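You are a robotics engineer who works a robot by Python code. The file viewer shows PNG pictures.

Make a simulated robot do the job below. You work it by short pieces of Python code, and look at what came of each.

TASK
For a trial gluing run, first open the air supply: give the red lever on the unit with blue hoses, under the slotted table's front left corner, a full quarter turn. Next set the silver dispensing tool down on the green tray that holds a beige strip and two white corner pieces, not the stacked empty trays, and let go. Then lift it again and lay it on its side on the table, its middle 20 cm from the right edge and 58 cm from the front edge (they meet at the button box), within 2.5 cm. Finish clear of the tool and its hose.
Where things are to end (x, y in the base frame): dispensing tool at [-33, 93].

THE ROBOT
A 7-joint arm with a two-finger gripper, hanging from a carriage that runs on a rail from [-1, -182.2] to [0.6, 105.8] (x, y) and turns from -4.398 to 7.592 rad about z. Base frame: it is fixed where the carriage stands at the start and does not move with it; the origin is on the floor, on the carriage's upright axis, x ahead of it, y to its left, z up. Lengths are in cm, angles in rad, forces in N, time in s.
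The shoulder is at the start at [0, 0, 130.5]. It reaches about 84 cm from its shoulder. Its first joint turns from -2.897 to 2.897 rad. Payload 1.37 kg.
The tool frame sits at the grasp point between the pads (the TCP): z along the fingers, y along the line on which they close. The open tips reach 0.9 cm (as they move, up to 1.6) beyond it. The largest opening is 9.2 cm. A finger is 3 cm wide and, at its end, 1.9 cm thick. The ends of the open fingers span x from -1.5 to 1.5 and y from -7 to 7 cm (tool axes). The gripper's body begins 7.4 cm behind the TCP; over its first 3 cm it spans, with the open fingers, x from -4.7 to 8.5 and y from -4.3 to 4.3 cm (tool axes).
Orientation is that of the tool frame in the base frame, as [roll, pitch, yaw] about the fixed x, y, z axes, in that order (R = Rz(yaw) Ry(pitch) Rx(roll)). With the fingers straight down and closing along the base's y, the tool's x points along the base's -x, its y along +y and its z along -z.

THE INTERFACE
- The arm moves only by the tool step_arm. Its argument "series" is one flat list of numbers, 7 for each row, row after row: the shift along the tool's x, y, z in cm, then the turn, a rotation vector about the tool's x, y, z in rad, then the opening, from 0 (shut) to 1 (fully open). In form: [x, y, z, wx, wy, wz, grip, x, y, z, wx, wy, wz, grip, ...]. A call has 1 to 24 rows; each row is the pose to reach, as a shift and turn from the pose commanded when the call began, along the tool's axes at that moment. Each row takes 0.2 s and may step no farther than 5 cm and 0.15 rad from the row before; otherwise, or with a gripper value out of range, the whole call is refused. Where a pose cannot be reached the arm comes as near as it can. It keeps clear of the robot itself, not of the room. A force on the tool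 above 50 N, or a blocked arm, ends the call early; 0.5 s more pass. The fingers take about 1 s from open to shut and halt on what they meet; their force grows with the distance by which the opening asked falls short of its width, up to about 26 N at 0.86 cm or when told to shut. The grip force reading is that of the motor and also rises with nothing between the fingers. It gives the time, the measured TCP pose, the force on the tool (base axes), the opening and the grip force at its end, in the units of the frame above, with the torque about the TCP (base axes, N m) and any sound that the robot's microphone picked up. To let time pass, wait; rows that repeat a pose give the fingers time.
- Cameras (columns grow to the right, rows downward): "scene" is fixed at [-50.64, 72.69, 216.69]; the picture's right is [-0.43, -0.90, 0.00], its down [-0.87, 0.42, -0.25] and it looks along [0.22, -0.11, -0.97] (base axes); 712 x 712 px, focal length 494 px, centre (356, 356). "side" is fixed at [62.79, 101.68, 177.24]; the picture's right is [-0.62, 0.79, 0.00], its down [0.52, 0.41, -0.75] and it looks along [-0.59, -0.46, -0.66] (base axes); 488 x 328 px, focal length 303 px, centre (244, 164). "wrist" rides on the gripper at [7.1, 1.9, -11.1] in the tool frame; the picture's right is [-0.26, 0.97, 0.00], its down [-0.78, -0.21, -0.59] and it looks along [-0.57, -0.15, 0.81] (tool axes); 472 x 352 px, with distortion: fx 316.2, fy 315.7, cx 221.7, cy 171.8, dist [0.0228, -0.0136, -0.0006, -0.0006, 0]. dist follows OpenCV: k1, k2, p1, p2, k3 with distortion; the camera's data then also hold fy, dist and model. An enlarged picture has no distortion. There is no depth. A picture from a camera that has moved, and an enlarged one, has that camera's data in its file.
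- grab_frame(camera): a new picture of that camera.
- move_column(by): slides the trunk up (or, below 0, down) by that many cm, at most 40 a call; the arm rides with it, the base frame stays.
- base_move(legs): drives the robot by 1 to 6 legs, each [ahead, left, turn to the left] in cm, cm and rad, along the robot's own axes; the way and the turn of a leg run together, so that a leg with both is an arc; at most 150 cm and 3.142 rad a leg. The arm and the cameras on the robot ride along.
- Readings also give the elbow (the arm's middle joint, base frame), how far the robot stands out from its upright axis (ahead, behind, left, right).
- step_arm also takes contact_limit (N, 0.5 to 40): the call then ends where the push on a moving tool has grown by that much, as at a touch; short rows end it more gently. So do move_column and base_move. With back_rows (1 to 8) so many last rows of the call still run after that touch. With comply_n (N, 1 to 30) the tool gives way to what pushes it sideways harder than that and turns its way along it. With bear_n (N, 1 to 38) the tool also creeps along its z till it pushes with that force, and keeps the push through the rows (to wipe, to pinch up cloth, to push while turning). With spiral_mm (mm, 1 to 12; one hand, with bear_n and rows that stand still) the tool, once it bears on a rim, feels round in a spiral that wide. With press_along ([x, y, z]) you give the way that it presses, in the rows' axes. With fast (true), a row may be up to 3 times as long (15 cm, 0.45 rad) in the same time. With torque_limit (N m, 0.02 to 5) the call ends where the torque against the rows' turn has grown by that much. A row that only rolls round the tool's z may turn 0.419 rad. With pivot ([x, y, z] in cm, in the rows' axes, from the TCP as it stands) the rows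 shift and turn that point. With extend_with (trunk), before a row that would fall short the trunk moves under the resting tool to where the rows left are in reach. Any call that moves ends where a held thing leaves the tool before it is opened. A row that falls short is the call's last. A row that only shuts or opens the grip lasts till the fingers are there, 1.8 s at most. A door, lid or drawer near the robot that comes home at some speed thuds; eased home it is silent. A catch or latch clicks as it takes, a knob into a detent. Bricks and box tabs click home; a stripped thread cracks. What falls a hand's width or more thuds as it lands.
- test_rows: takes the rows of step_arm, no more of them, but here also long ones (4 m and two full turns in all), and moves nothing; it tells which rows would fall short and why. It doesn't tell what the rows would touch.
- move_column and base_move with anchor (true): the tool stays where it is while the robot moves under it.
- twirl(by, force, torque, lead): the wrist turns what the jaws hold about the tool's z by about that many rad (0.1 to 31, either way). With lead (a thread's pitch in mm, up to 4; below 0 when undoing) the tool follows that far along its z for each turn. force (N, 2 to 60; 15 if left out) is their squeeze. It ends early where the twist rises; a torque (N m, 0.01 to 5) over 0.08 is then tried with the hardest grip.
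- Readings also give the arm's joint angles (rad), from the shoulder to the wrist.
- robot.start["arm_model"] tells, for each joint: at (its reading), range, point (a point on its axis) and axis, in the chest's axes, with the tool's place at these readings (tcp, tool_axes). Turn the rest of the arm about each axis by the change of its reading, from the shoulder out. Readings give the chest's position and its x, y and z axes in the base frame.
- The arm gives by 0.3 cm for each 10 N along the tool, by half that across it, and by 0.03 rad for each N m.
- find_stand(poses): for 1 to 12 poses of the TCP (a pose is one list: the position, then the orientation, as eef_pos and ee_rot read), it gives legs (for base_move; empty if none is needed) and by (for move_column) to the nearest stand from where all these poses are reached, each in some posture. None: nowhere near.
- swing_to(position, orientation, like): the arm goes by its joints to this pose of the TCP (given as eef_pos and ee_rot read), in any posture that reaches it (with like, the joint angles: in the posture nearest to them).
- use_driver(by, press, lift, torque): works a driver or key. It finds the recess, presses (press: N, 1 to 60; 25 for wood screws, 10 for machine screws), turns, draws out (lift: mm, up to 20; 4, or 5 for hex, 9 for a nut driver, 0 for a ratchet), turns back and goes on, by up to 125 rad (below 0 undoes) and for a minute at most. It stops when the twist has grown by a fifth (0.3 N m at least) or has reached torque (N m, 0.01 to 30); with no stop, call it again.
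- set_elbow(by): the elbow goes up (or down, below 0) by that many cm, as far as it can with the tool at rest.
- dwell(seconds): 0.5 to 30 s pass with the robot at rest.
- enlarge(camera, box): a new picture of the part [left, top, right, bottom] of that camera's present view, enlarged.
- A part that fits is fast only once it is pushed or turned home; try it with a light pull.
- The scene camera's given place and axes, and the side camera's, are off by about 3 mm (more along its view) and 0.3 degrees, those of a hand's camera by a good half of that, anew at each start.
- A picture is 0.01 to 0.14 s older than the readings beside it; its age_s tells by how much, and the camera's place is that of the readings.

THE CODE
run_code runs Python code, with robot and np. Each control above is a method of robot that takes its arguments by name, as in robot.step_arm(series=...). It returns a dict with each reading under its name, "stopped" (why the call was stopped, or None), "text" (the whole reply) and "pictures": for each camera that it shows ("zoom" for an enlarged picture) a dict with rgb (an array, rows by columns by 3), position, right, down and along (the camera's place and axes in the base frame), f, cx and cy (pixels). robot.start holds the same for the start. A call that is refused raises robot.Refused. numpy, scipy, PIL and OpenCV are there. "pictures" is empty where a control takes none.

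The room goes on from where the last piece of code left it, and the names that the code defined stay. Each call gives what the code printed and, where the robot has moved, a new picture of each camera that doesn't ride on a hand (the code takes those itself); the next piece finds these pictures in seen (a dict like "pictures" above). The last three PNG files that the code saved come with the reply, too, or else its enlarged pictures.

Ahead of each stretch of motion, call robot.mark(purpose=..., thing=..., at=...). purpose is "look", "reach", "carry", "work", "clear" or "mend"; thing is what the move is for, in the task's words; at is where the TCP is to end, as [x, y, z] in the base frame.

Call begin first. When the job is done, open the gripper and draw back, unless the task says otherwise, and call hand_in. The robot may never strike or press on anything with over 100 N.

Request:
begin()

```text
The code runs in /workdir/runs/start0.
t: 0.0
eef_pos: [33.86, 30.3, 108.48]
ee_rot: [3.14, 0.001, -3.141]
contact_force: [-0.2, 0.2, 0.2]
ft_torque: [-0.05, 0.02, -0.01]
width: 9.17
gripper_force: 0.1
joint angles: [-0.864, 0.171, 1.592, 0.246, 0.0, -2.011, 0.864]
elbow: [11.29, 13.22, 121.48]
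trunk travel left (down, up): [-34.4, 31.6]
robot x, y, heading: [-0.07, -0.21, 0.0]
stands out: [38.6, 9.4, 39.4, 9.4]
chest position: [0.02, -0.13, 130.4]
chest axes: [[1.0, 0.0, 0.0], [0.0, 1.0, 0.0], [0.0, 0.0, 1.0]]
at 0 s; pictures: scene, side
```

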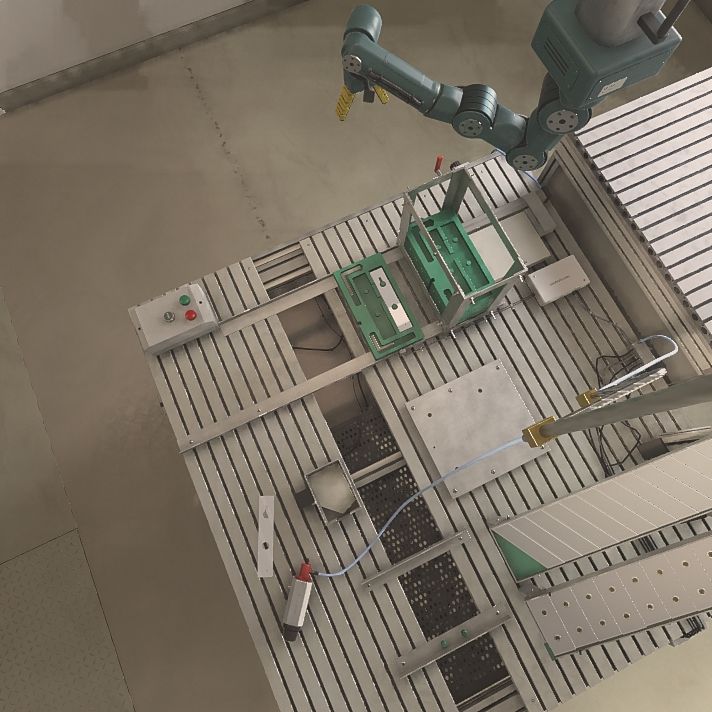

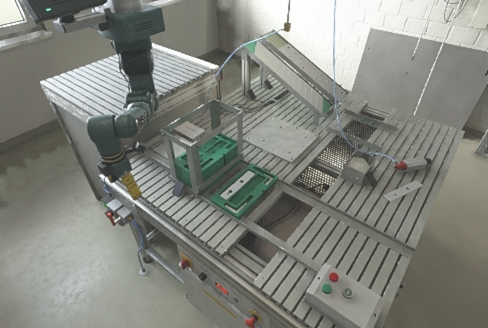

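```python
from PIL import Image
import json
print(robot.start.keys())
print(robot.start['arm_model'])
def save(p,name):
    Image.fromarray(p['rgb']).save(name)
r=robot.enlarge(camera='side',box=[85,175,165,255]); save(r['pictures']['zoom'],'a.png'); print({k:v for k,v in r['pictures']['zoom'].items() if k!='rgb'}, r['pictures']['zoom']['rgb'].shape)
r=robot.enlarge(camera='scene',box=[400,130,520,250]); save(r['pictures']['zoom'],'b.png')
r=robot.enlarge(camera='scene',box=[240,535,360,655]); save(r['pictures']['zoom'],'c.png')
```

```text
dict_keys(['stopped', 'text', 't', 'eef_pos', 'ee_rot', 'contact_force', 'ft_torque', 'width', 'gripper_force', 'joint angles', 'elbow', 'trunk travel left (down, up)', 'robot x, y, heading', 'stands out', 'chest position', 'chest axes', 'pictures', 'arm_model'])
{'at': [-0.86341, 0.17122, 1.59226, 0.24662, 0.0, -2.0101, 0.86341], 'range': [[-2.86234, 2.86234], [-1.15192, 2.16421], [-0.45379, 1.65806], [0.03491, 2.56563], [-2.86234, 2.86234], [-2.00713, 2.00713], [-3.00197, 3.00197]], 'point': [[0.0, 0.0, 9.83], [0.0, 0.0, 0.0], [1.72, 2.02, -15.36], [11.23, 13.14, -8.93], [17.68, 20.68, -8.14], [33.92, 30.38, 0.28], [33.92, 30.38, -6.72]], 'axis': [[0.0, 0.0, -1.0], [0.7601, -0.6499, 0.0], [0.7601, -0.6499, 0.0], [0.7601, -0.6499, 0.0], [0.5882, 0.6879, 0.4253], [0.76, -0.6499, 0.0], [0.0, 0.0, -1.0]], 'slides': [False, False, False, False, False, False, False], 'tcp': [33.92, 30.38, -22.02], 'tool_axes': [[-1.0, 0.0, 0.0], [0.0, 1.0, 0.0], [0.0, 0.0, -1.0]]}
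{'position': array([ 62.79, 101.68, 177.24]), 'right': array([-0.6174,  0.7866,  0.    ]), 'down': array([ 0.5195,  0.4078, -0.7509]), 'along': array([-0.5907, -0.4636, -0.6604]), 'f': 1241.8, 'cx': 731.9, 'cy': -45.1, 'age_s': 0.032} (328, 488, 3)
at 0 s; pictures: a.png, b.png, c.png
```

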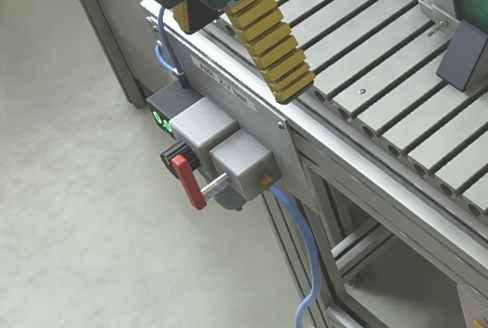

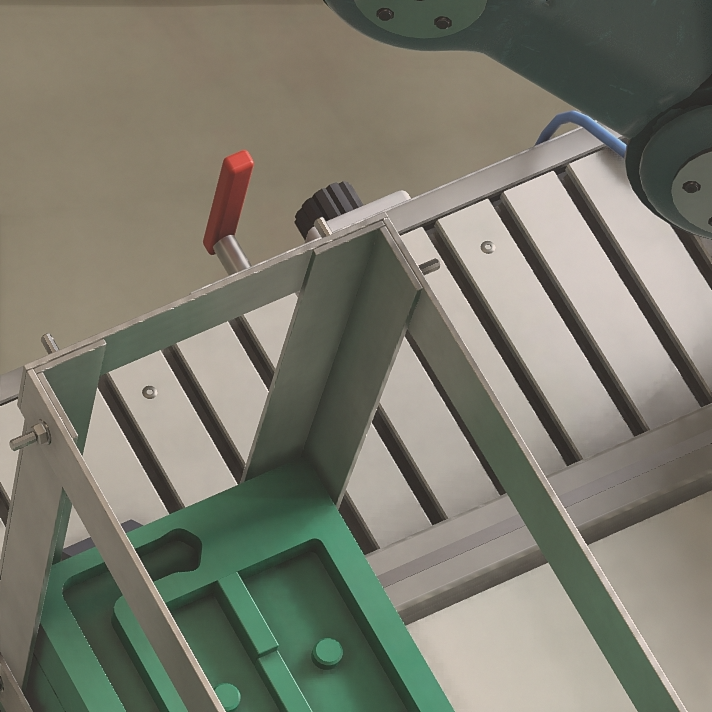

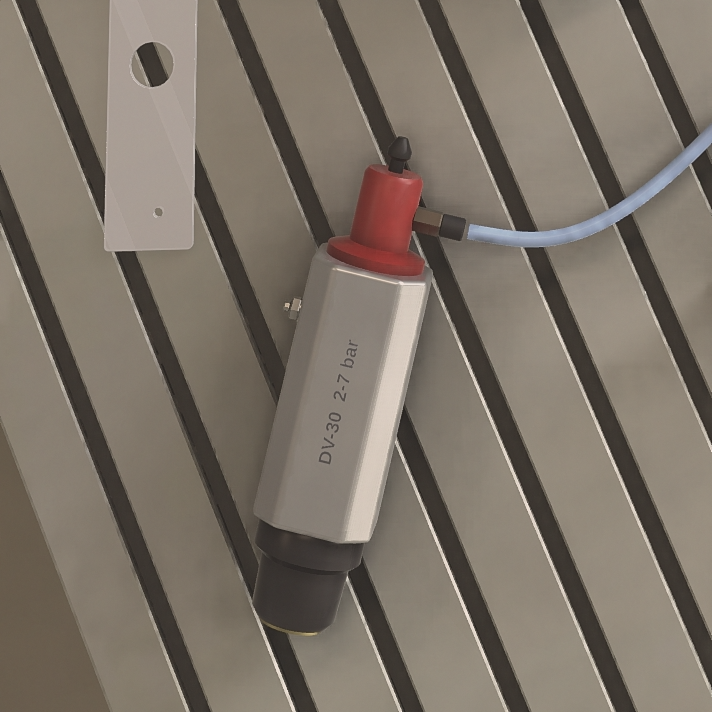

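```python
def ray(p,u,v):
    d=np.array(p['along'])+np.array(p['right'])*(u-p['cx'])/p['f']+np.array(p['down'])*(v-p['cy'])/p.get('fy',p['f'])
    return np.array(p['position'],float), d/np.linalg.norm(d)
def tri(*rays):
    A=np.zeros((3,3));b=np.zeros(3)
    for o,d in rays:
        M=np.eye(3)-np.outer(d,d);A+=M;b+=M@o
    x=np.linalg.solve(A,b)
    return x,[round(float(np.linalg.norm(np.cross(x-o,d))),2) for o,d in rays]
def onz(p,u,v,z):
    o,d=ray(p,u,v);return o+d*(z-o[2])/d[2]
def proj(p,x):
    d=np.array(x,float)-p['position'];a=d@p['along']
    return np.array([p['cx']+p['f']*(d@p['right'])/a,p['cy']+p.get('fy',p['f'])*(d@p['down'])/a])
def zoom(cam,box,name=None,up=1):
    p=robot.enlarge(camera=cam,box=box)['pictures']['zoom']
    if up!=1:
        p=dict(p);im=Image.fromarray(p['rgb']);im=im.resize((im.width*up,im.height*up),Image.BICUBIC)
        p['rgb']=np.array(im);p['f']*=up;p['cx']*=up;p['cy']*=up
        if 'fy' in p:p['fy']*=up
    if name: save(p,name)
    return p
np.set_printoptions(precision=3,suppress=True)
Z1=zoom('side',[90,190,150,230],'a.png',2)
Z2=zoom('scene',[410,140,490,220],'b.png')
Z3=zoom('side',[375,140,450,190],'c.png',2)
for z in (Z1,Z2,Z3):print(z['f'],z['cx'],z['cy'])
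```

```text
4926.8 2505.0 -420.2
4392.9 -480.6 1922.4
3941.4 -1704.8 315.0
at 0 s; pictures: a.png, b.png, c.png
```

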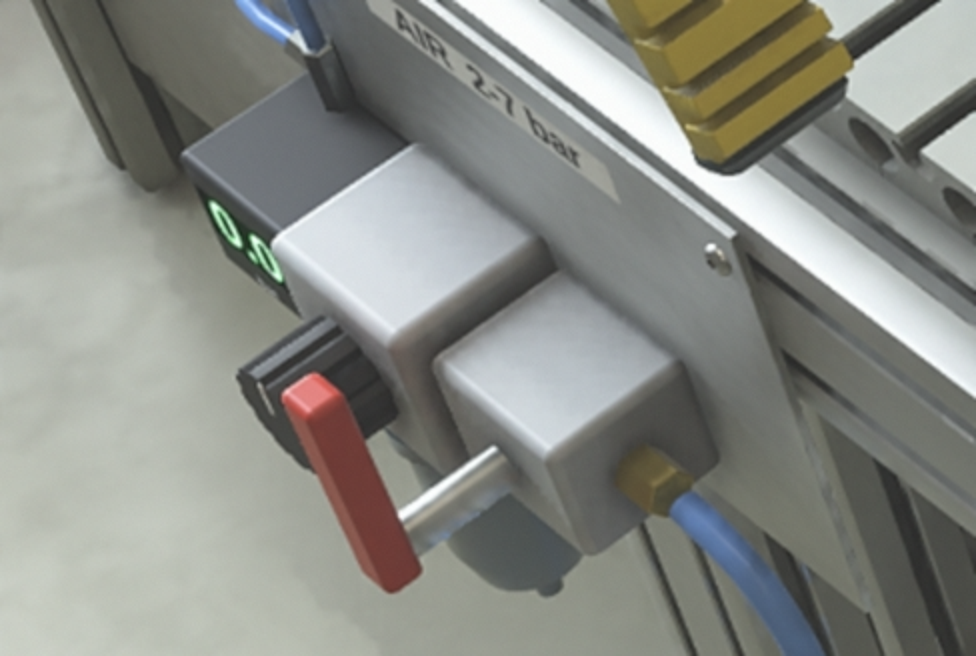

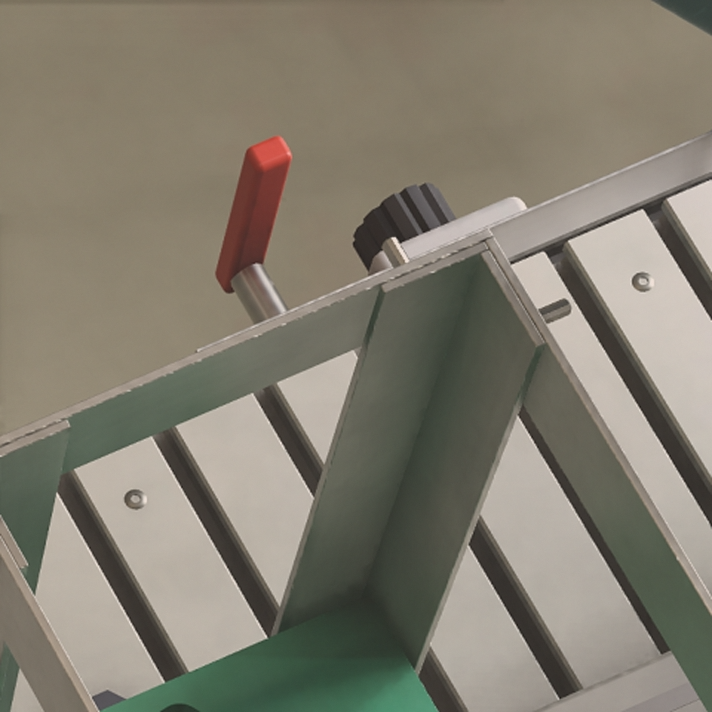

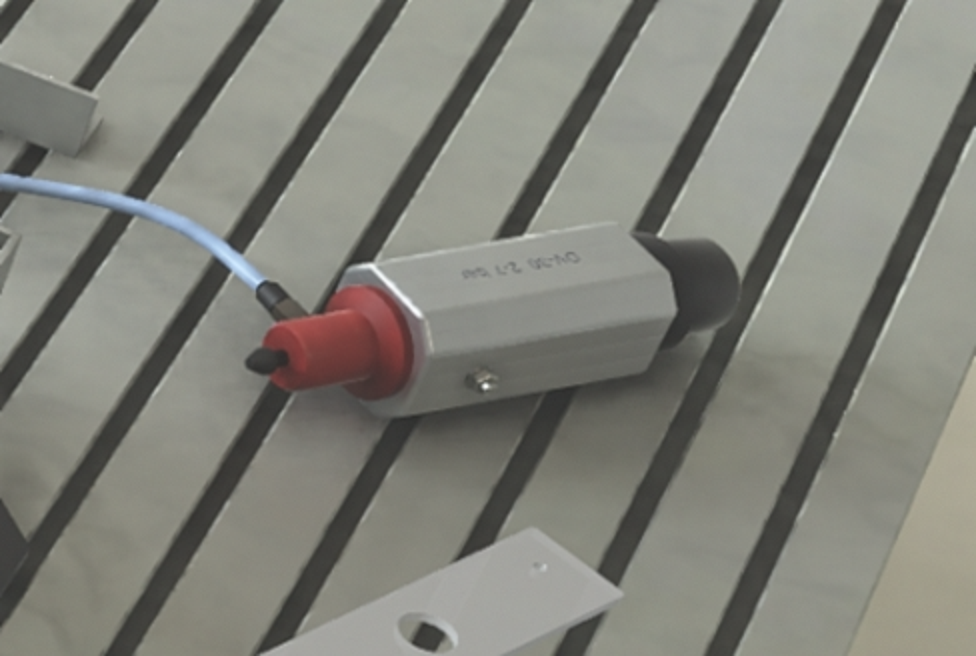

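```python
print('lever top',tri(ray(Z1,311,392),ray(Z2,267,153)))
print('shaft at lever',tri(ray(Z1,405,535),ray(Z2,247,275)))
print('lever bottom corner',tri(ray(Z1,420,572),ray(Z2,226,293)))
Z4=zoom('scene',[240,535,360,655])
print('nozzle tip',tri(ray(Z3,248,362),ray(Z4,403,138)))
print('screw',tri(ray(Z3,487,385),ray(Z4,286,306)))
print('top face corners')
for a,b in [((374,265),(397,282)),((420,319),(332,266)),((615,224),(344,541)),((668,271),(277,526))]:
    print(tri(ray(Z3,*a),ray(Z4,*b)))
Z5=zoom('scene',[320,245,440,365],'a.png')
Z6=zoom('side',[200,155,290,225],'b.png',2)
Z7=zoom('scene',[110,250,410,550],'c.png')
```

```text
lever top (array([32.012,  1.537, 72.253]), [0.14, 0.14])
shaft at lever (array([31.369,  1.543, 65.417]), [0.22, 0.22])
lever bottom corner (array([31.583,  2.162, 64.422]), [0.18, 0.18])
nozzle tip (array([-62.423,  91.929,  83.098]), [0.05, 0.05])
screw (array([-66.28 ,  99.031,  83.208]), [0.01, 0.01])
top face corners
(array([-67.162,  94.07 ,  85.587]), [0.02, 0.02])
(array([-65.451,  96.25 ,  85.382]), [0.01, 0.01])
(array([-75.126, 100.14 ,  85.4  ]), [0.11, 0.11])
(array([-73.422, 102.343,  85.474]), [0.1, 0.1])
at 0 s; pictures: a.png, b.png, c.png
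```

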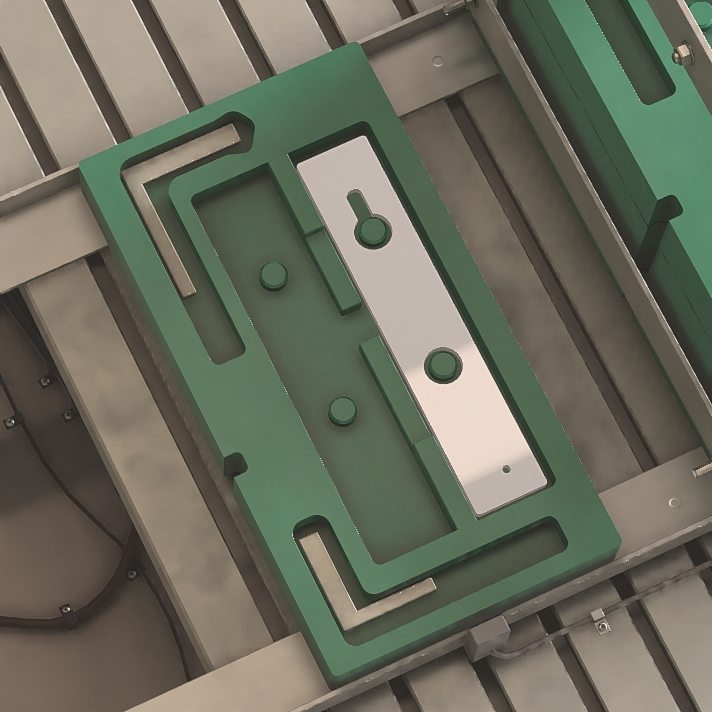

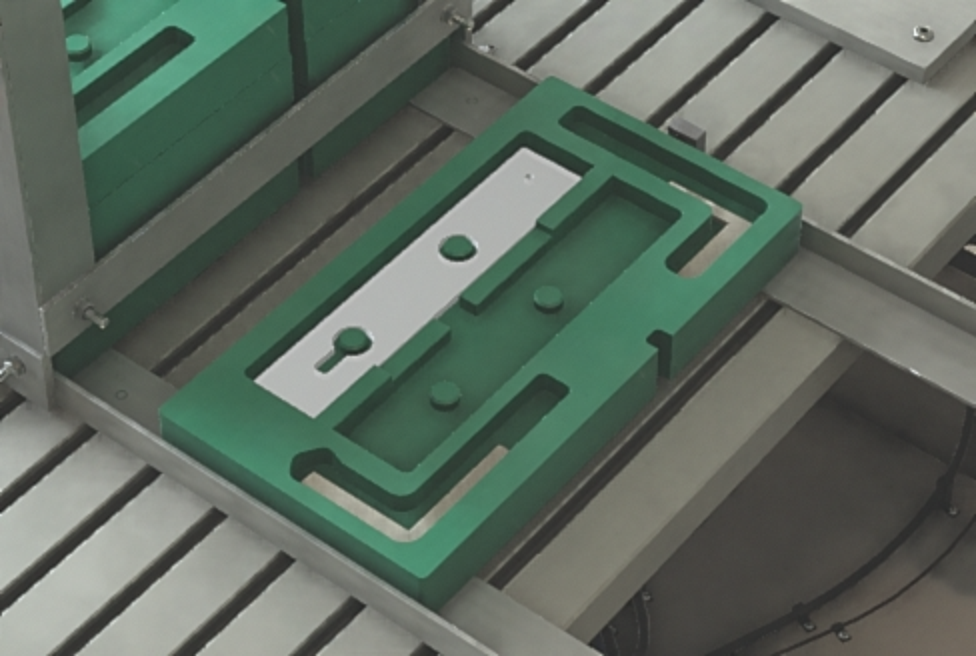

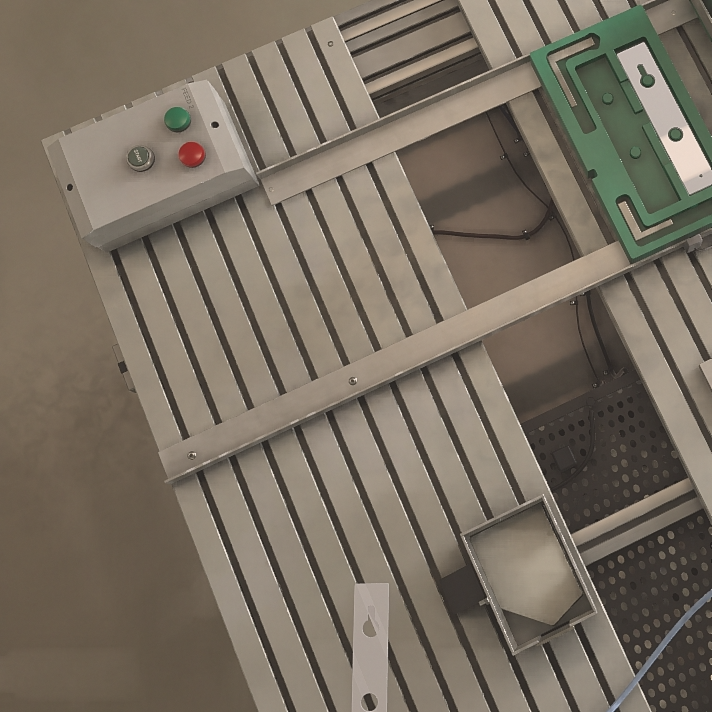

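```python
S=robot.start['pictures']['scene'];D=robot.start['pictures']['side']
print('tray corners')
for a,b in [((160,413),(358,42)),((425,579),(79,162)),((802,205),(335,678)),((552,76),(622,546))]:
    print(tri(ray(Z6,*a),ray(Z5,*b)))
print('pegs')
for a,b in [((352,339),(372,230)),((457,246),(443,364)),((445,392),(273,274)),((548,296),(342,410)),((528,177),(506,469))]:
    print(tri(ray(Z6,*a),ray(Z5,*b)))
print('strip hole',tri(ray(Z3,539,568),ray(Z4,158,212)))
print('strip corners',tri(ray(Z3,531,527),ray(Z4,193,249)),tri(ray(Z3,623,595),ray(Z4,104,250)))
Z8=zoom('side',[280,100,480,328],'a.png',2)
Z9=zoom('side',[190,0,430,170],'b.png',2)
Z10=zoom('scene',[280,330,712,660],'c.png')
```

```text
tray corners
(array([ 4.925, 38.086, 83.443]), [0.23, 0.23])
(array([ 5.055, 53.283, 83.674]), [0.21, 0.21])
(array([-23.62 ,  53.387,  83.61 ]), [0.06, 0.06])
(array([-23.767,  38.32 ,  83.566]), [0.09, 0.09])
pegs
(array([-4.094, 41.71 , 82.994]), [0.12, 0.12])
(array([-11.787,  41.718,  82.984]), [0.12, 0.12])
(array([-4.093, 47.118, 83.092]), [0.14, 0.14])
(array([-11.769,  47.143,  83.037]), [0.09, 0.09])
(array([-17.796,  41.357,  82.801]), [0.11, 0.11])
strip hole (array([-60.747, 103.016,  80.892]), [0.08, 0.08])
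strip corners (array([-62.762, 102.242,  80.846]), [0.07, 0.07]) (array([-61.127, 105.67 ,  80.921]), [0.05, 0.05])
at 0 s; pictures: a.png, b.png, c.png
```

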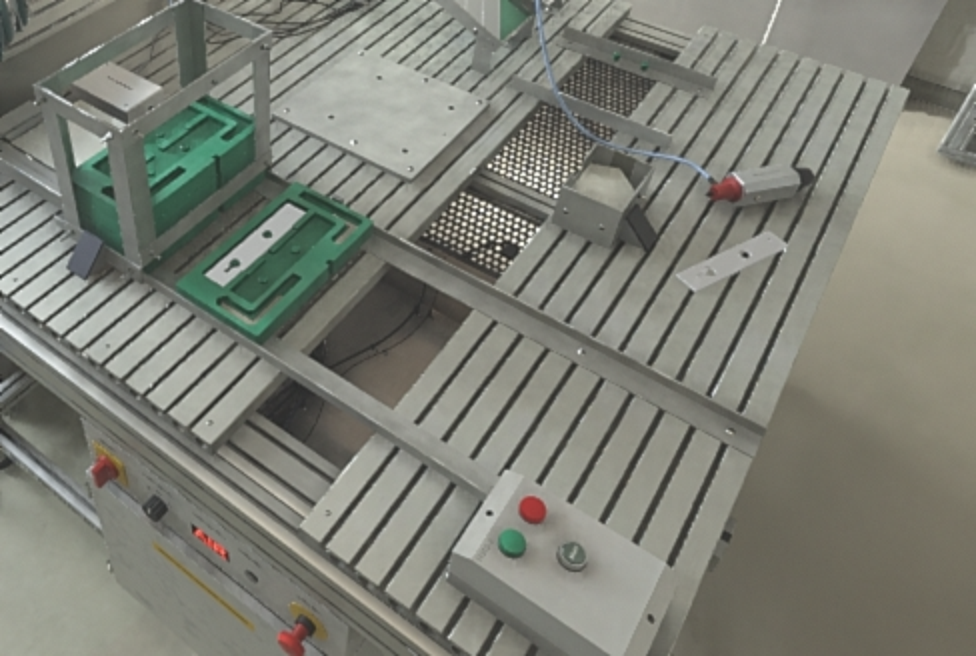

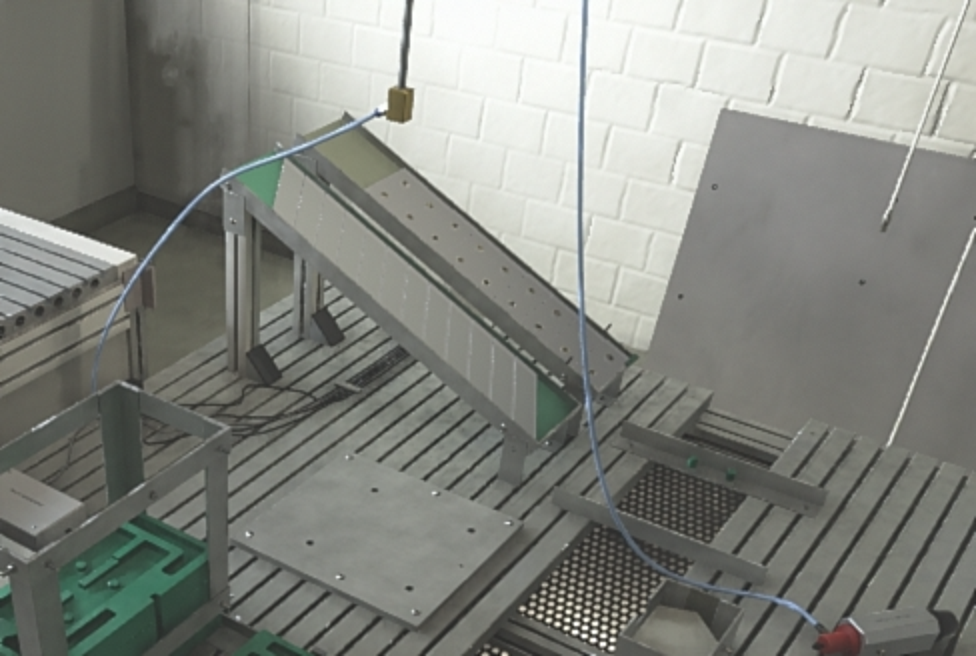

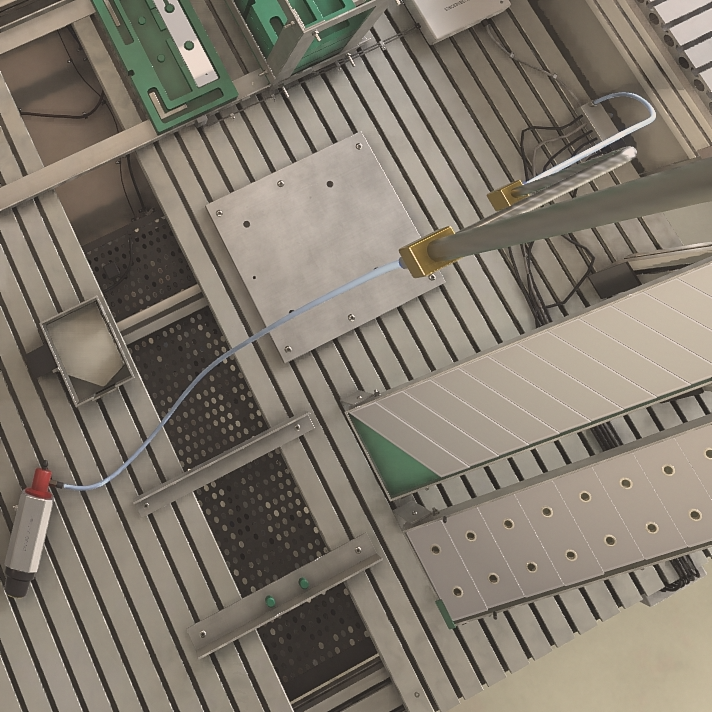

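```python
TZ=80.7
print('table corner front right',onz(Z7,42,137,TZ),'right edge',onz(Z7,258,711,TZ),'front edge',onz(Z7,334,17,TZ))
print('rear rail',onz(Z7,165,482,TZ+1.5),onz(Z7,620,265,TZ+1.5))
print('box top', [tri(ray(Z7,*a),ray(Z8,*b)) for a,b in [((460,533),(622,212)),((544,494),(558,189)),((598,614),(596,147)),((514,655),(655,166))]])
print('box foot',onz(Z7,441,577,TZ),onz(Z7,452,615,TZ))
print('strip',onz(Z7,355,584,TZ),onz(Z7,389,583,TZ))
print('target px',proj(Z7,[-33,93,TZ]),proj(Z8,[-33,93,TZ]))
print('stack frame top',[tri(ray(S,*a),ray(Z8,*b)) for a,b in [((404,192),(128,125)),((465,166),(35,87)),((527,268),(190,0)),((464,299),(270,32))]])
# hose
hs=[(62,486),(80,487),(100,484),(125,465),(150,437),(175,405),(200,376),(230,352),(270,328),(310,305),(350,284),(400,264)]
hd=np.array([(820,628),(805,612),(785,602),(750,595),(700,585),(665,572),(640,552),(615,515),(598,465),(588,410),(582,330),(580,250),(581,150),(585,0)],float)
hdd=np.vstack([np.linspace(hd[i],hd[i+1],20) for i in range(len(hd)-1)])
for a in hs:
    res=[tri(ray(Z10,*a),ray(Z9,*b)) for b in hdd]
    k=np.argmin([r[1][0] for r in res]);print(a,res[k],hdd[k])
print('other block',tri(ray(Z10,505,195),ray(Z9,400,104)))
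W=robot.grab_frame(camera='wrist')['pictures']['wrist'];save(W,'a.png');print({k:v for k,v in W.items() if k!='rgb'})
```

```text
table corner front right [ 22.372 111.33   80.7  ] right edge [-50.687 112.127  80.7  ] front edge [21.57  72.831 80.7  ]
rear rail [-23.574 112.094  82.2  ] [-23.294  54.747  82.2  ]
box top [(array([-43.514,  83.934,  88.577]), [0.07, 0.07]), (array([-43.645,  74.063,  87.608]), [0.03, 0.03]), (array([-57.374,  74.372,  87.441]), [0.11, 0.11]), (array([-57.181,  83.962,  88.47 ]), [0.07, 0.07])]
box foot [-46.501  88.437  80.7  ] [-50.746  88.995  80.7  ]
strip [-43.012  97.398  80.7  ] [-44.565  93.934  80.7  ]
target px [356.125 484.407] [640.555 318.658]
stack frame top [(array([  5.378,  32.893, 110.304]), [0.27, 0.27]), (array([  5.965,  15.367, 108.913]), [0.29, 0.29]), (array([-24.586,  15.787, 108.974]), [0.54, 0.54]), (array([-24.673,  32.329, 109.022]), [0.04, 0.04])]
(62, 486) (array([-66.809,  91.206,  83.091]), [0.0, 0.0]) [817.632 625.474]
(80, 487) (array([-68.092,  88.768,  83.387]), [0.01, 0.01]) [801.842 610.421]
(100, 484) (array([-69.109,  85.877,  82.768]), [0.03, 0.03]) [779.474 600.895]
(125, 465) (array([-68.43 ,  81.401,  82.185]), [0.08, 0.08]) [742.105 593.421]
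(150, 437) (array([-66.428,  76.107,  82.424]), [0.06, 0.06]) [696.316 583.632]
(175, 405) (array([-63.608,  70.483,  85.216]), [0.0, 0.0]) [650.526 560.421]
(200, 376) (array([-60.944,  65.415,  91.589]), [0.05, 0.05]) [615. 515.]
(230, 352) (array([-59.107,  60.997, 101.893]), [0.04, 0.04]) [593.263 438.947]
(270, 328) (array([-57.623,  56.982, 116.992]), [0.04, 0.04]) [581.684 317.368]
(310, 305) (array([-56.366,  54.441, 131.421]), [0.0, 0.0]) [580.632 186.842]
(350, 284) (array([-55.554,  52.72 , 142.662]), [0.02, 0.02]) [583.105  71.053]
(400, 264) (array([-55.749,  50.693, 148.949]), [0.77, 0.77]) [585.   0.]
other block (array([-55.118,  32.527, 135.859]), [0.01, 0.01])
{'position': array([ 26.8 ,  32.18, 119.5 ]), 'right': array([0.262, 0.965, 0.001]), 'down': array([ 0.78 , -0.212,  0.588]), 'along': array([ 0.568, -0.154, -0.809]), 'f': 316.2, 'cx': 221.7, 'cy': 171.8, 'fy': 315.7, 'dist': array([ 0.023, -0.014, -0.001, -0.001,  0.   ]), 'model': 'radial', 'age_s': 0.025}
at 0 s; pictures: a.png
```

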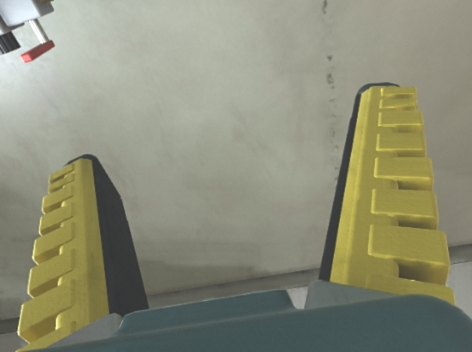

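```python
Z11=zoom('wrist',[0,0,100,75],'a.png',2)
Z12=zoom('side',[80,170,200,260],'b.png',2)
Z13=zoom('side',[160,235,280,328],'c.png',2)
print({k:v for k,v in Z11.items() if k!='rgb'})
```

```text
{'position': array([ 26.8 ,  32.18, 119.5 ]), 'right': array([0.262, 0.965, 0.001]), 'down': array([ 0.78 , -0.212,  0.588]), 'along': array([ 0.568, -0.154, -0.809]), 'f': 2970.8, 'cx': 2069.4, 'cy': 1602.2, 'age_s': 0.025}
at 0 s; pictures: a.png, b.png, c.png
```

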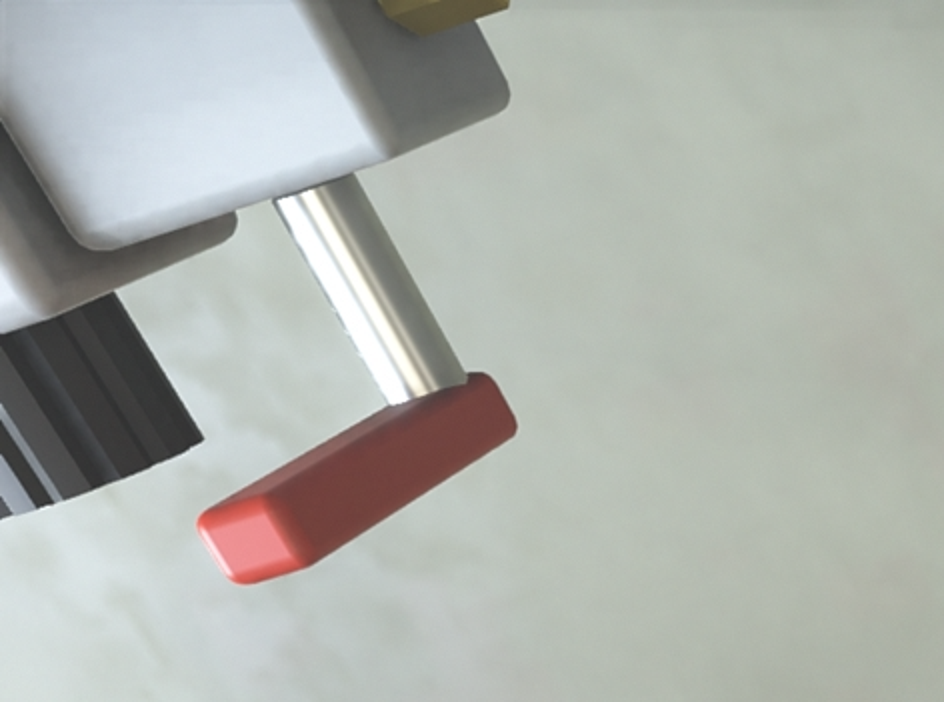

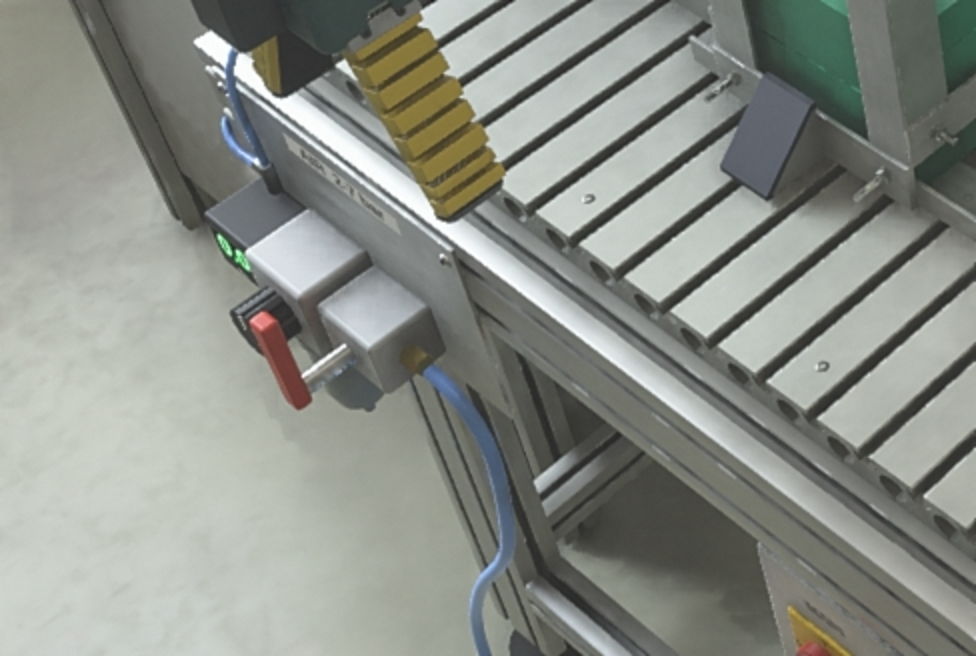

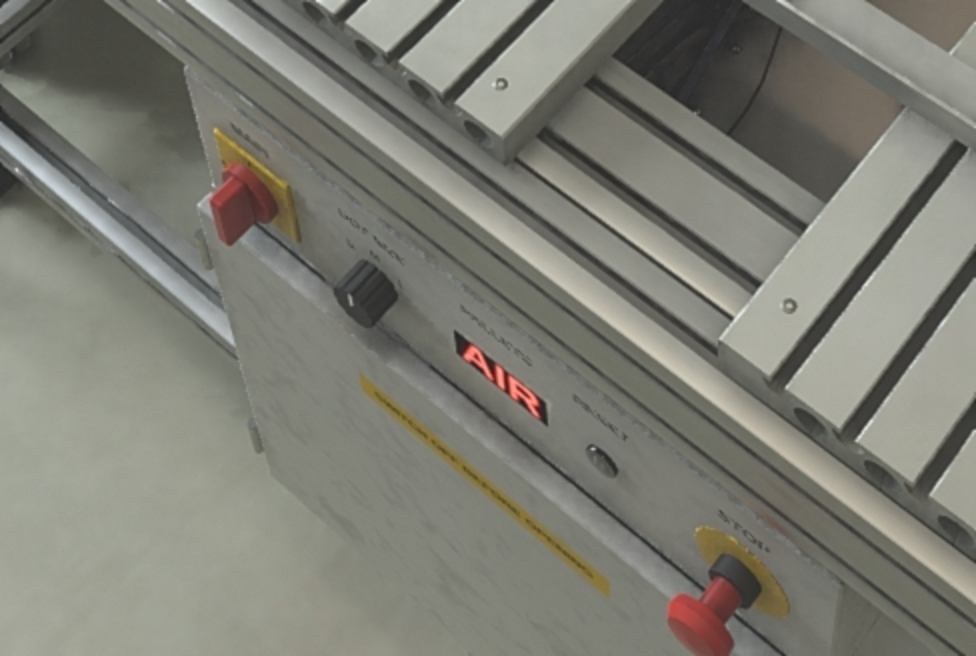

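```python
print('lever top',tri(ray(Z1,311,392),ray(Z2,267,153),ray(Z11,248,538)))
print('lever top side+wrist',tri(ray(Z1,311,392),ray(Z11,248,538)))
print('lever top scene+wrist',tri(ray(Z2,267,153),ray(Z11,248,538)))
print('shaft at lever',tri(ray(Z1,405,535),ray(Z2,247,275),ray(Z11,428,392)))
def onx(p,u,v,x):
    o,d=ray(p,u,v);return o+d*(x-o[0])/d[0]
print('shaft at body',tri(ray(Z1,505,468),ray(Z11,314,186)))
print('body corners',tri(ray(Z1,548,457),ray(Z11,385,160)),tri(ray(Z1,435,362),ray(Z11,92,250)),tri(ray(Z1,590,556),ray(Z11,512,105)))
print('shaft dir',onz(Z11,314,186,65.4),onz(Z11,428,392,65.4))
print('knob front',onz(Z11,204,439,65.4),onz(Z11,0,519,67.4))
print('knob centre',onx(Z1,275,420,30.3))
print('lever top corners',[onz(Z11,*a,72.25) for a in [(195,519),(266,493),(303,566),(236,588)]])
print('plate',tri(ray(Z1,738,233),ray(Z2,197,349)))
from scipy.spatial.transform import Rotation as Rot
print(robot.start['text'])
```

```text
lever top (array([32.263,  1.433, 72.272]), [0.38, 0.15, 0.49])
lever top side+wrist (array([32.392,  2.191, 73.218]), [0.37, 0.37])
lever top scene+wrist (array([32.783,  0.723, 71.267]), [0.17, 0.17])
shaft at lever (array([31.682,  1.414, 65.381]), [0.5, 0.18, 0.58])
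shaft at body (array([28.537,  1.953, 65.899]), [0.46, 0.46])
body corners (array([28.363,  4.689, 68.337]), [0.52, 0.52]) (array([28.349, -0.332, 68.747]), [0.46, 0.46]) (array([28.351,  4.775, 63.889]), [0.48, 0.48])
shaft dir [28.845  1.256 65.4  ] [32.234  1.204 65.4  ]
knob front [31.897 -3.034 65.4  ] [31.939 -5.92  67.4  ]
knob centre [30.3   -7.774 62.188]
lever top corners [array([32.254,  0.55 , 72.25 ]), array([32.201,  1.852, 72.25 ]), array([33.323,  1.737, 72.25 ]), array([33.345,  0.514, 72.25 ])]
plate (array([23.186, 10.077, 76.941]), [0.26, 0.26])
t: 0.0
eef_pos: [33.86, 30.3, 108.48]
ee_rot: [3.14, 0.001, -3.141]
contact_force: [-0.2, 0.2, 0.2]
ft_torque: [-0.05, 0.02, -0.01]
width: 9.17
gripper_force: 0.1
joint angles: [-0.864, 0.171, 1.592, 0.246, 0.0, -2.011, 0.864]
elbow: [11.29, 13.22, 121.48]
trunk travel left (down, up): [-34.4, 31.6]
robot x, y, heading: [-0.07, -0.21, 0.0]
stands out: [38.6, 9.4, 39.4, 9.4]
chest position: [0.02, -0.13, 130.4]
chest axes: [[1.0, 0.0, 0.0], [0.0, 1.0, 0.0], [0.0, 0.0, 1.0]]
at 0 s; pictures: none, as the robot has not moved
```

```python
from scipy.optimize import least_squares
AM=robot.start['arm_model'];Q0=np.array(AM['at']);RG=np.array(AM['range']);PT=np.array(AM['point']);AX=np.array(AM['axis']);AX/=np.linalg.norm(AX,axis=1)[:,None]
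def fk(q,chest=(0,0,130.4),head=0):
    R=Rot.from_euler('z',head).as_matrix();t=np.array(chest,float);pts=[]
    for i in range(7):
        pts.append(R@PT[i]+t)
        Ri=Rot.from_rotvec(AX[i]*(q[i]-Q0[i])).as_matrix()
        t=t+R@(PT[i]-Ri@PT[i]);R=R@Ri
    return R@np.array(AM['tcp'])+t,R@np.array(AM['tool_axes']).T,np.array(pts)
def ik(p,Rm,q0,chest,head=0,w=0.05):
    def f(q):
        a,b,_=fk(q,chest,head)
        return np.r_[a-p,30*Rot.from_matrix(b@Rm.T).as_rotvec(),w*(q-q0)]
    s=least_squares(f,np.clip(q0,RG[:,0]+1e-3,RG[:,1]-1e-3),bounds=(RG[:,0],RG[:,1]))
    return s.x,np.linalg.norm(s.fun[:6])
def Rlev(b):
    return np.array([[0,np.cos(b),np.sin(b)],[1,0,0],[0,np.sin(b),-np.cos(b)]]).T
piv=np.array([32.6,1.3,65.4]);rad=5.3
for b0 in (45,55):
  for ch in [(0,0,130.4),(0,0,126),(0,0,122)]:
    q=np.array([0,0.3,0.8,0.2,0.5,-1.2,1.5]);print(b0,ch)
    for th in (0,30,60,90):
        t=np.radians(th);p=piv+rad*np.array([0,np.sin(t),np.cos(t)])
        q,e=ik(p,Rlev(np.radians(b0)-t),q,ch);P=fk(q,ch)[2]
        print('  ',th,q,round(e,2),'j3',P[2].round(0),'j4',P[3].round(0),'w',P[5].round(0))
print('table2',tri(ray(S,576,135),ray(D,42,82)))
Zr=zoom('scene',[320,0,600,190],'a.png')
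Zs=zoom('side',[40,60,220,215],'b.png',2)
```

```text
45 (0, 0, 130.4)
   0 [ 0.294 -0.037  0.872  0.245  0.754 -1.417  1.023] 0.0 j3 [ -1.   0. 115.] j4 [ 13.  -4. 107.] w [ 33. -14.  86.]
   30 [-0.123 -0.41   1.152  0.455  0.282 -1.179  1.588] 0.0 j3 [ -6.  -1. 116.] j4 [  7.   1. 107.] w [33. -2. 92.]
   60 [-0.514 -0.201  0.914  0.347 -0.244 -1.201  2.189] 0.0 j3 [ -3.  -2. 115.] j4 [  8.   5. 106.] w [33. 12. 90.]
   90 [-0.731  0.668 -0.221  0.23  -0.578 -1.278  2.639] 1.83 j3 [  7.   6. 118.] j4 [ 15.  13. 106.] w [31. 21. 83.]
45 (0, 0, 126)
   0 [ 0.293 -0.232  1.118  0.331  0.745 -1.517  1.118] 0.0 j3 [ -3.   1. 111.] j4 [ 10.  -3. 104.] w [ 33. -14.  86.]
   30 [-0.123 -0.547  1.326  0.529  0.271 -1.285  1.62 ] 0.0 j3 [ -8.  -1. 113.] j4 [  5.   1. 104.] w [33. -2. 92.]
   60 [-0.514 -0.352  1.122  0.41  -0.235 -1.318  2.16 ] 0.0 j3 [ -5.  -3. 111.] j4 [  7.   4. 103.] w [33. 12. 90.]
   90 [-0.731  0.391  0.268  0.152 -0.561 -1.426  2.564] 0.0 j3 [  4.   4. 112.] j4 [ 14.  12. 101.] w [33. 22. 81.]
45 (0, 0, 122)
   0 [ 0.293 -0.369  1.269  0.44   0.744 -1.608  1.202] 0.0 j3 [ -5.   2. 107.] j4 [  8.  -3. 101.] w [ 33. -14.  86.]
   30 [-0.124 -0.645  1.427  0.637  0.264 -1.392  1.651] 0.0 j3 [ -9.  -1. 110.] j4 [  4.   1. 101.] w [33. -2. 92.]
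   60 [-0.514 -0.457  1.249  0.504 -0.23  -1.43   2.133] 0.0 j3 [ -6.  -3. 108.] j4 [  6.   3. 100.] w [33. 12. 90.]
   90 [-0.732  0.123  0.655  0.193 -0.554 -1.561  2.48 ] 0.0 j3 [  1.   1. 107.] j4 [11. 10. 98.] w [33. 22. 81.]
55 (0, 0, 130.4)
   0 [ 0.374  0.22   0.537  0.232  0.87  -1.506  0.894] 0.0 j3 [  3.  -1. 115.] j4 [ 16.  -6. 106.] w [ 33. -17.  83.]
   30 [ 0.002 -0.337  0.972  0.617  0.457 -1.283  1.43 ] 0.0 j3 [ -5.   0. 116.] j4 [  7.  -0. 105.] w [33. -5. 90.]
   60 [-0.416 -0.277  0.871  0.572 -0.085 -1.204  2.019] 0.0 j3 [ -4.  -2. 115.] j4 [  7.   3. 104.] w [33.  8. 90.]
   90 [-0.677  0.409  0.143  0.237 -0.492 -1.243  2.518] 0.0 j3 [  5.   4. 116.] j4 [ 14.  11. 105.] w [33. 19. 84.]
55 (0, 0, 126)
   0 [ 0.374 -0.036  0.931  0.228  0.868 -1.592  0.996] 0.0 j3 [ -1.   0. 110.] j4 [ 13.  -5. 103.] w [ 33. -17.  83.]
   30 [ 0.001 -0.496  1.294  0.501  0.451 -1.326  1.453] 0.0 j3 [ -7.   0. 112.] j4 [  6.  -0. 104.] w [33. -5. 90.]
   60 [-0.416 -0.44   1.196  0.469 -0.084 -1.261  2.014] 0.0 j3 [ -6.  -3. 112.] j4 [  6.   3. 103.] w [33.  8. 90.]
   90 [-0.679  0.081  0.657  0.208 -0.472 -1.384  2.443] 0.0 j3 [  1.   1. 110.] j4 [ 11.   9. 101.] w [33. 19. 84.]
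55 (0, 0, 122)
   0 [ 0.374 -0.204  1.153  0.297  0.873 -1.672  1.09 ] 0.0 j3 [ -3.   1. 107.] j4 [ 11.  -4. 101.] w [ 33. -17.  83.]
   30 [ 0.001 -0.608  1.444  0.556  0.442 -1.41   1.494] 0.0 j3 [ -9.   0. 109.] j4 [  5.   0. 101.] w [33. -5. 90.]
   60 [-0.416 -0.549  1.353  0.517 -0.082 -1.356  2.006] 0.0 j3 [ -7.  -3. 109.] j4 [  5.   2. 100.] w [33.  8. 90.]
   90 [-0.679 -0.089  0.907  0.251 -0.464 -1.493  2.388] 0.0 j3 [ -1.  -1. 106.] j4 [10.  8. 98.] w [33. 19. 84.]
table2 (array([ 14.392, -27.453, 111.044]), [14.74, 14.74])
at 0 s; pictures: a.png, b.png
```

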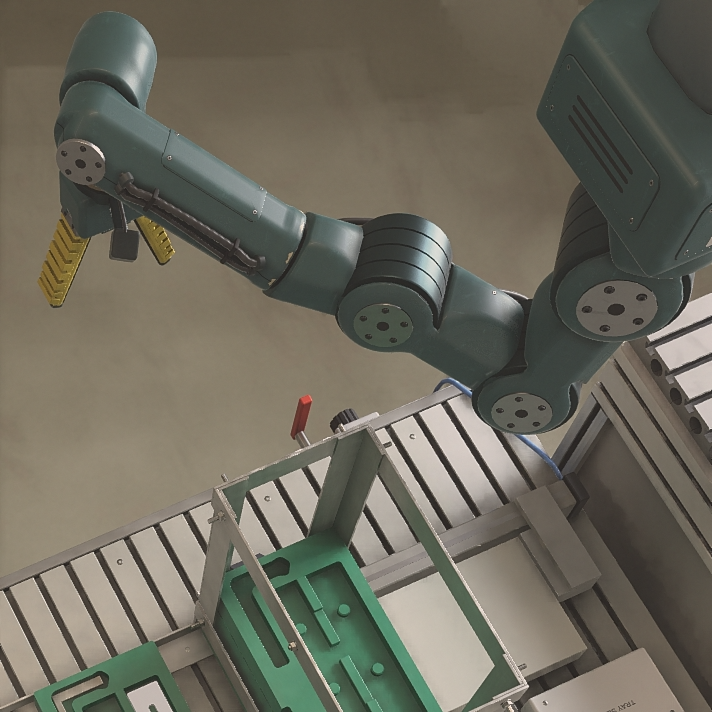

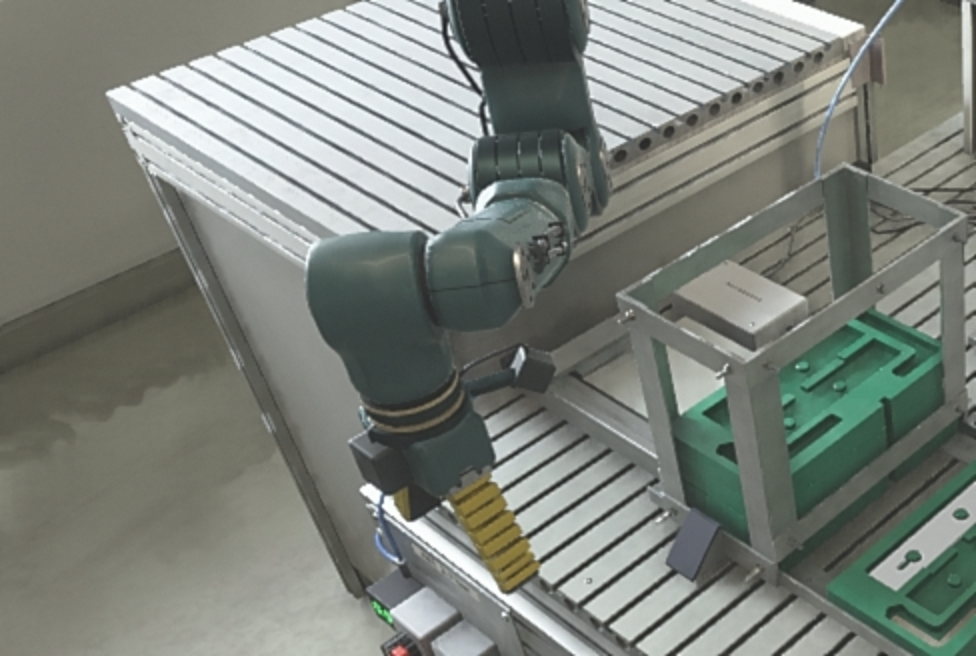

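```python
cap=tri(ray(Zr,81,162),ray(Zs,523,278));print('cap',cap)
P=fk(Q0,(0.02,-0.13,130.4))[2];print(P[5],(cap[0]-P[5])@AX[5])
print('j4 cap',tri(ray(Zr,383,326),ray(Zs,586,185)),'j3 cap',tri(ray(Zr,521,412),ray(Zs,607,172)))
for z in (100,103,106,109):
    print(z,'t2 corner scene',onz(Zr,627,342,z),'edge',onz(S,711,334,z),'side far corner',onz(Zs,107,93,z),'side edge',onz(Zs,864,27,z),onz(Zs,620,143,z))
print('regulator top corners',onx(Z1,392,337,28.6),onx(Z1,271,240,28.6),'valve',onx(Z1,548,457,27.9), 'gauge',onx(Z1,181,155,28))
def axes_all(q,chest=(0,0,130.4),head=0):
    R=Rot.from_euler('z',head).as_matrix();out=[]
    for i in range(7):
        out.append(R@AX[i]);R=R@Rot.from_rotvec(AX[i]*(q[i]-Q0[i])).as_matrix()
    return np.array(out)
for ch in [(0,0,127)]:
    q=np.array([0,0.3,0.8,0.2,0.5,-1.2,1.5])
    for th in (0,30,60,75,90):
        t=np.radians(th);p=piv+rad*np.array([0,np.sin(t),np.cos(t)])
        q,e=ik(p,Rlev(np.radians(55)-t),q,ch);P=fk(q,ch)[2];A=axes_all(q,ch)
        print(th,P[5].round(1),(P[5]-10*A[5]).round(1))
```

```text
cap (array([ 26.531,  36.495, 130.772]), [0.18, 0.18])
[ 33.94  30.25 130.68] -9.689679014133162
j4 cap (array([  7.285,  16.242, 121.584]), [0.24, 0.24]) j3 cap (array([ -2.379,   5.304, 114.783]), [0.35, 0.35])
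100 t2 corner scene [  7.411 -19.671 100.   ] edge [-57.047 -21.445 100.   ] side far corner [  9.458 -84.894 100.   ] side edge [-67.731 -20.244 100.   ] [-23.358 -21.127 100.   ]
103 t2 corner scene [  5.918 -17.297 103.   ] edge [-56.883 -19.025 103.   ] side far corner [ 11.53  -77.648 103.   ] side edge [-62.662 -15.508 103.   ] [-20.012 -16.357 103.   ]
106 t2 corner scene [  4.426 -14.922 106.   ] edge [-56.718 -16.605 106.   ] side far corner [ 13.601 -70.401 106.   ] side edge [-57.592 -10.773 106.   ] [-16.666 -11.588 106.   ]
109 t2 corner scene [  2.933 -12.547 109.   ] edge [-56.553 -14.185 109.   ] side far corner [ 15.673 -63.155 109.   ] side edge [-52.523  -6.037 109.   ] [-13.32   -6.818 109.   ]
regulator top corners [28.6   -0.901 69.446] [28.6   -6.878 69.336] valve [27.9    4.658 67.715] gauge [ 28.    -12.972  68.265]
0 [ 32.6 -17.   83.5] [ 38.2 -12.2  90.3]
30 [32.6 -5.5 90.2] [33.9  3.5 94.4]
60 [32.6  7.8 90.3] [28.3 16.8 89.5]
75 [32.6 14.  87.7] [26.3 21.3 85.1]
90 [32.6 19.4 83.7] [24.8 24.5 80.1]
at 0 s; pictures: none, as the robot has not moved
```

```python
last=robot.start
def pose(r): return np.array(r['eef_pos'],float),Rot.from_euler('xyz',r['ee_rot']).as_matrix()
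cmd=pose(last)
def rows(path,base=None):
    p0,R0=base or cmd;out=[]
    for p,R,g in path:
        out+=list(R0.T@(np.array(p)-p0))+list(Rot.from_matrix(R0.T@R).as_rotvec())+[g]
    return [float(x) for x in out]
def go(path,**k):
    global last,cmd
    last=robot.step_arm(series=rows(path),**k)
    cmd=pose(last) if (last['stopped'] or 'comply_n' in k or 'bear_n' in k) else (np.array(path[-1][0],float),path[-1][1])
    print(last['text']);return last
def slerp(Ra,Rb,s): return Ra@Rot.from_rotvec(s*Rot.from_matrix(Ra.T@Rb).as_rotvec()).as_matrix()
def ease(n,a=0.25):
    t=np.arange(1,n+1)/n;v=1/(1-a)
    return np.where(t<a,v*t*t/(2*a),np.where(t>1-a,1-v*(1-t)**2/(2*a),v*(t-a/2)))
def bez(P,s):
    P=[np.array(p,float) for p in P]
    while len(P)>1:P=[a*(1-s)+b*s for a,b in zip(P,P[1:])]
    return P[0]
def bezarc(P):
    ts=np.linspace(0,1,200);X=np.array([bez(P,t) for t in ts]);L=np.r_[0,np.cumsum(np.linalg.norm(np.diff(X,axis=0),axis=1))]
    return lambda s: bez(P,np.interp(s*L[-1],L,ts))
BOX={'stack':([-25,14.5,80],[6.5,33.5,110]),'table':([-100,-20,70],[23.5,112.5,80.8]),'t2':([-70,-85,0],[9,-19,100.5]),'hopper':([-57.5,74,80],[-43.3,84.2,88.6]),'buttons':([5,88,80],[21,110,88])}
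def dbox(x,b): return np.linalg.norm(np.maximum(np.maximum(np.array(b[0])-x,x-np.array(b[1])),0),axis=-1)
def clear(q,ch,head=0):
    t,R,P=fk(q,ch,head);A=axes_all(q,ch,head)
    caps={'l2':(P[1],P[2],5.5),'l3':(P[2],P[3],5.5),'l4':(P[3],P[4],5),'fore':(P[4],P[5]-6*A[5],4),'case':(P[5],P[5]-8*A[5],4),'hand':(P[5],t-10*R[:,2],4.5),'cam':(t+R@[7,1.9,-11],t+R@[8,1.9,-12.5],2.5)}
    best=(99,)
    for n,(a,b,r) in caps.items():
        X=np.linspace(a,b,10)
        for m,bx in BOX.items():
            d=dbox(X,bx).min()-r
            if d<best[0]:best=(round(float(d),1),n,m)
    return best
def check(path,q=None,ch=None,head=None,step=1):
    q=np.array(last['joint angles']) if q is None else q;ch=last['chest position'] if ch is None else ch;head=last['robot x, y, heading'][2] if head is None else head
    for i,(p,R,g) in enumerate(path):
        q,e=ik(p,R,q,ch,head)
        if i%step==0 or i==len(path)-1:print(i,np.round(p,1),q.round(2),round(e,2),clear(q,ch,head))
    return q
b0=np.radians(45);RL=Rlev(b0)
gp=piv+[0,0,5.3];pre=gp-7*RL[:,2]
c=bezarc([cmd[0],[36,8,106],pre-14*RL[:,2]+[0,4,4],pre])
path=[(c(s),slerp(cmd[1],RL,s),1+(0.3-1)*min(1,s*1.3)) for s in ease(20)]
check(path,step=2)
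print(robot.test_rows(series=rows(path))['text'])
```

```text
0 [ 33.9  29.9 108.4] [-0.86  0.16  1.62  0.24  0.01 -2.01  0.87] 0.0 (5.4, 'l3', 'stack')
2 [ 34.1  27.1 108. ] [-0.78  0.08  1.66  0.28  0.06 -2.01  0.9 ] 0.83 (5.7, 'l3', 'stack')
4 [ 34.4  21.5 106.7] [-0.63 -0.11  1.66  0.49  0.15 -2.01  0.95] 2.67 (5.7, 'l3', 'stack')
6 [ 34.6  14.8 104.3] [-0.42 -0.36  1.66  0.74  0.28 -2.01  1.  ] 3.19 (6.4, 'l3', 'stack')
8 [ 34.4   8.5 100.9] [-0.19 -0.49  1.66  0.81  0.4  -2.01  1.02] 2.26 (8.2, 'l3', 'stack')
10 [34.   2.9 96.5] [ 0.03 -0.51  1.66  0.72  0.49 -2.01  1.  ] 0.26 (9.9, 'l3', 'stack')
12 [33.5 -1.7 91. ] [ 0.22 -0.44  1.53  0.62  0.55 -1.94  0.99] 0.0 (9.1, 'l2', 'stack')
14 [33.  -4.5 84.4] [ 0.35 -0.31  1.32  0.51  0.61 -1.83  1.  ] 0.0 (8.6, 'l2', 'stack')
16 [32.7 -4.6 78.7] [ 0.41 -0.19  1.12  0.41  0.66 -1.7   1.03] 0.0 (6.4, 'hand', 'table')
18 [32.6 -3.8 76. ] [ 0.41 -0.13  1.02  0.37  0.7  -1.62  1.05] 0.0 (4.9, 'hand', 'table')
19 [32.6 -3.6 75.6] [ 0.41 -0.12  1.01  0.36  0.71 -1.61  1.05] 0.0 (4.8, 'hand', 'table')
would fall short: row 3, 4, 5, 6, 7, 8, 9, 10, 11, 12, 13, 14 (row 3: joint 3, 6 at its end (1 is at the shoulder); short by 1.3 cm and 0.035 rad; another posture of the arm reaches the last pose; with extend_with the robot looks for a place from which the rows are in reach)
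at 0 s; pictures: scene, side
```

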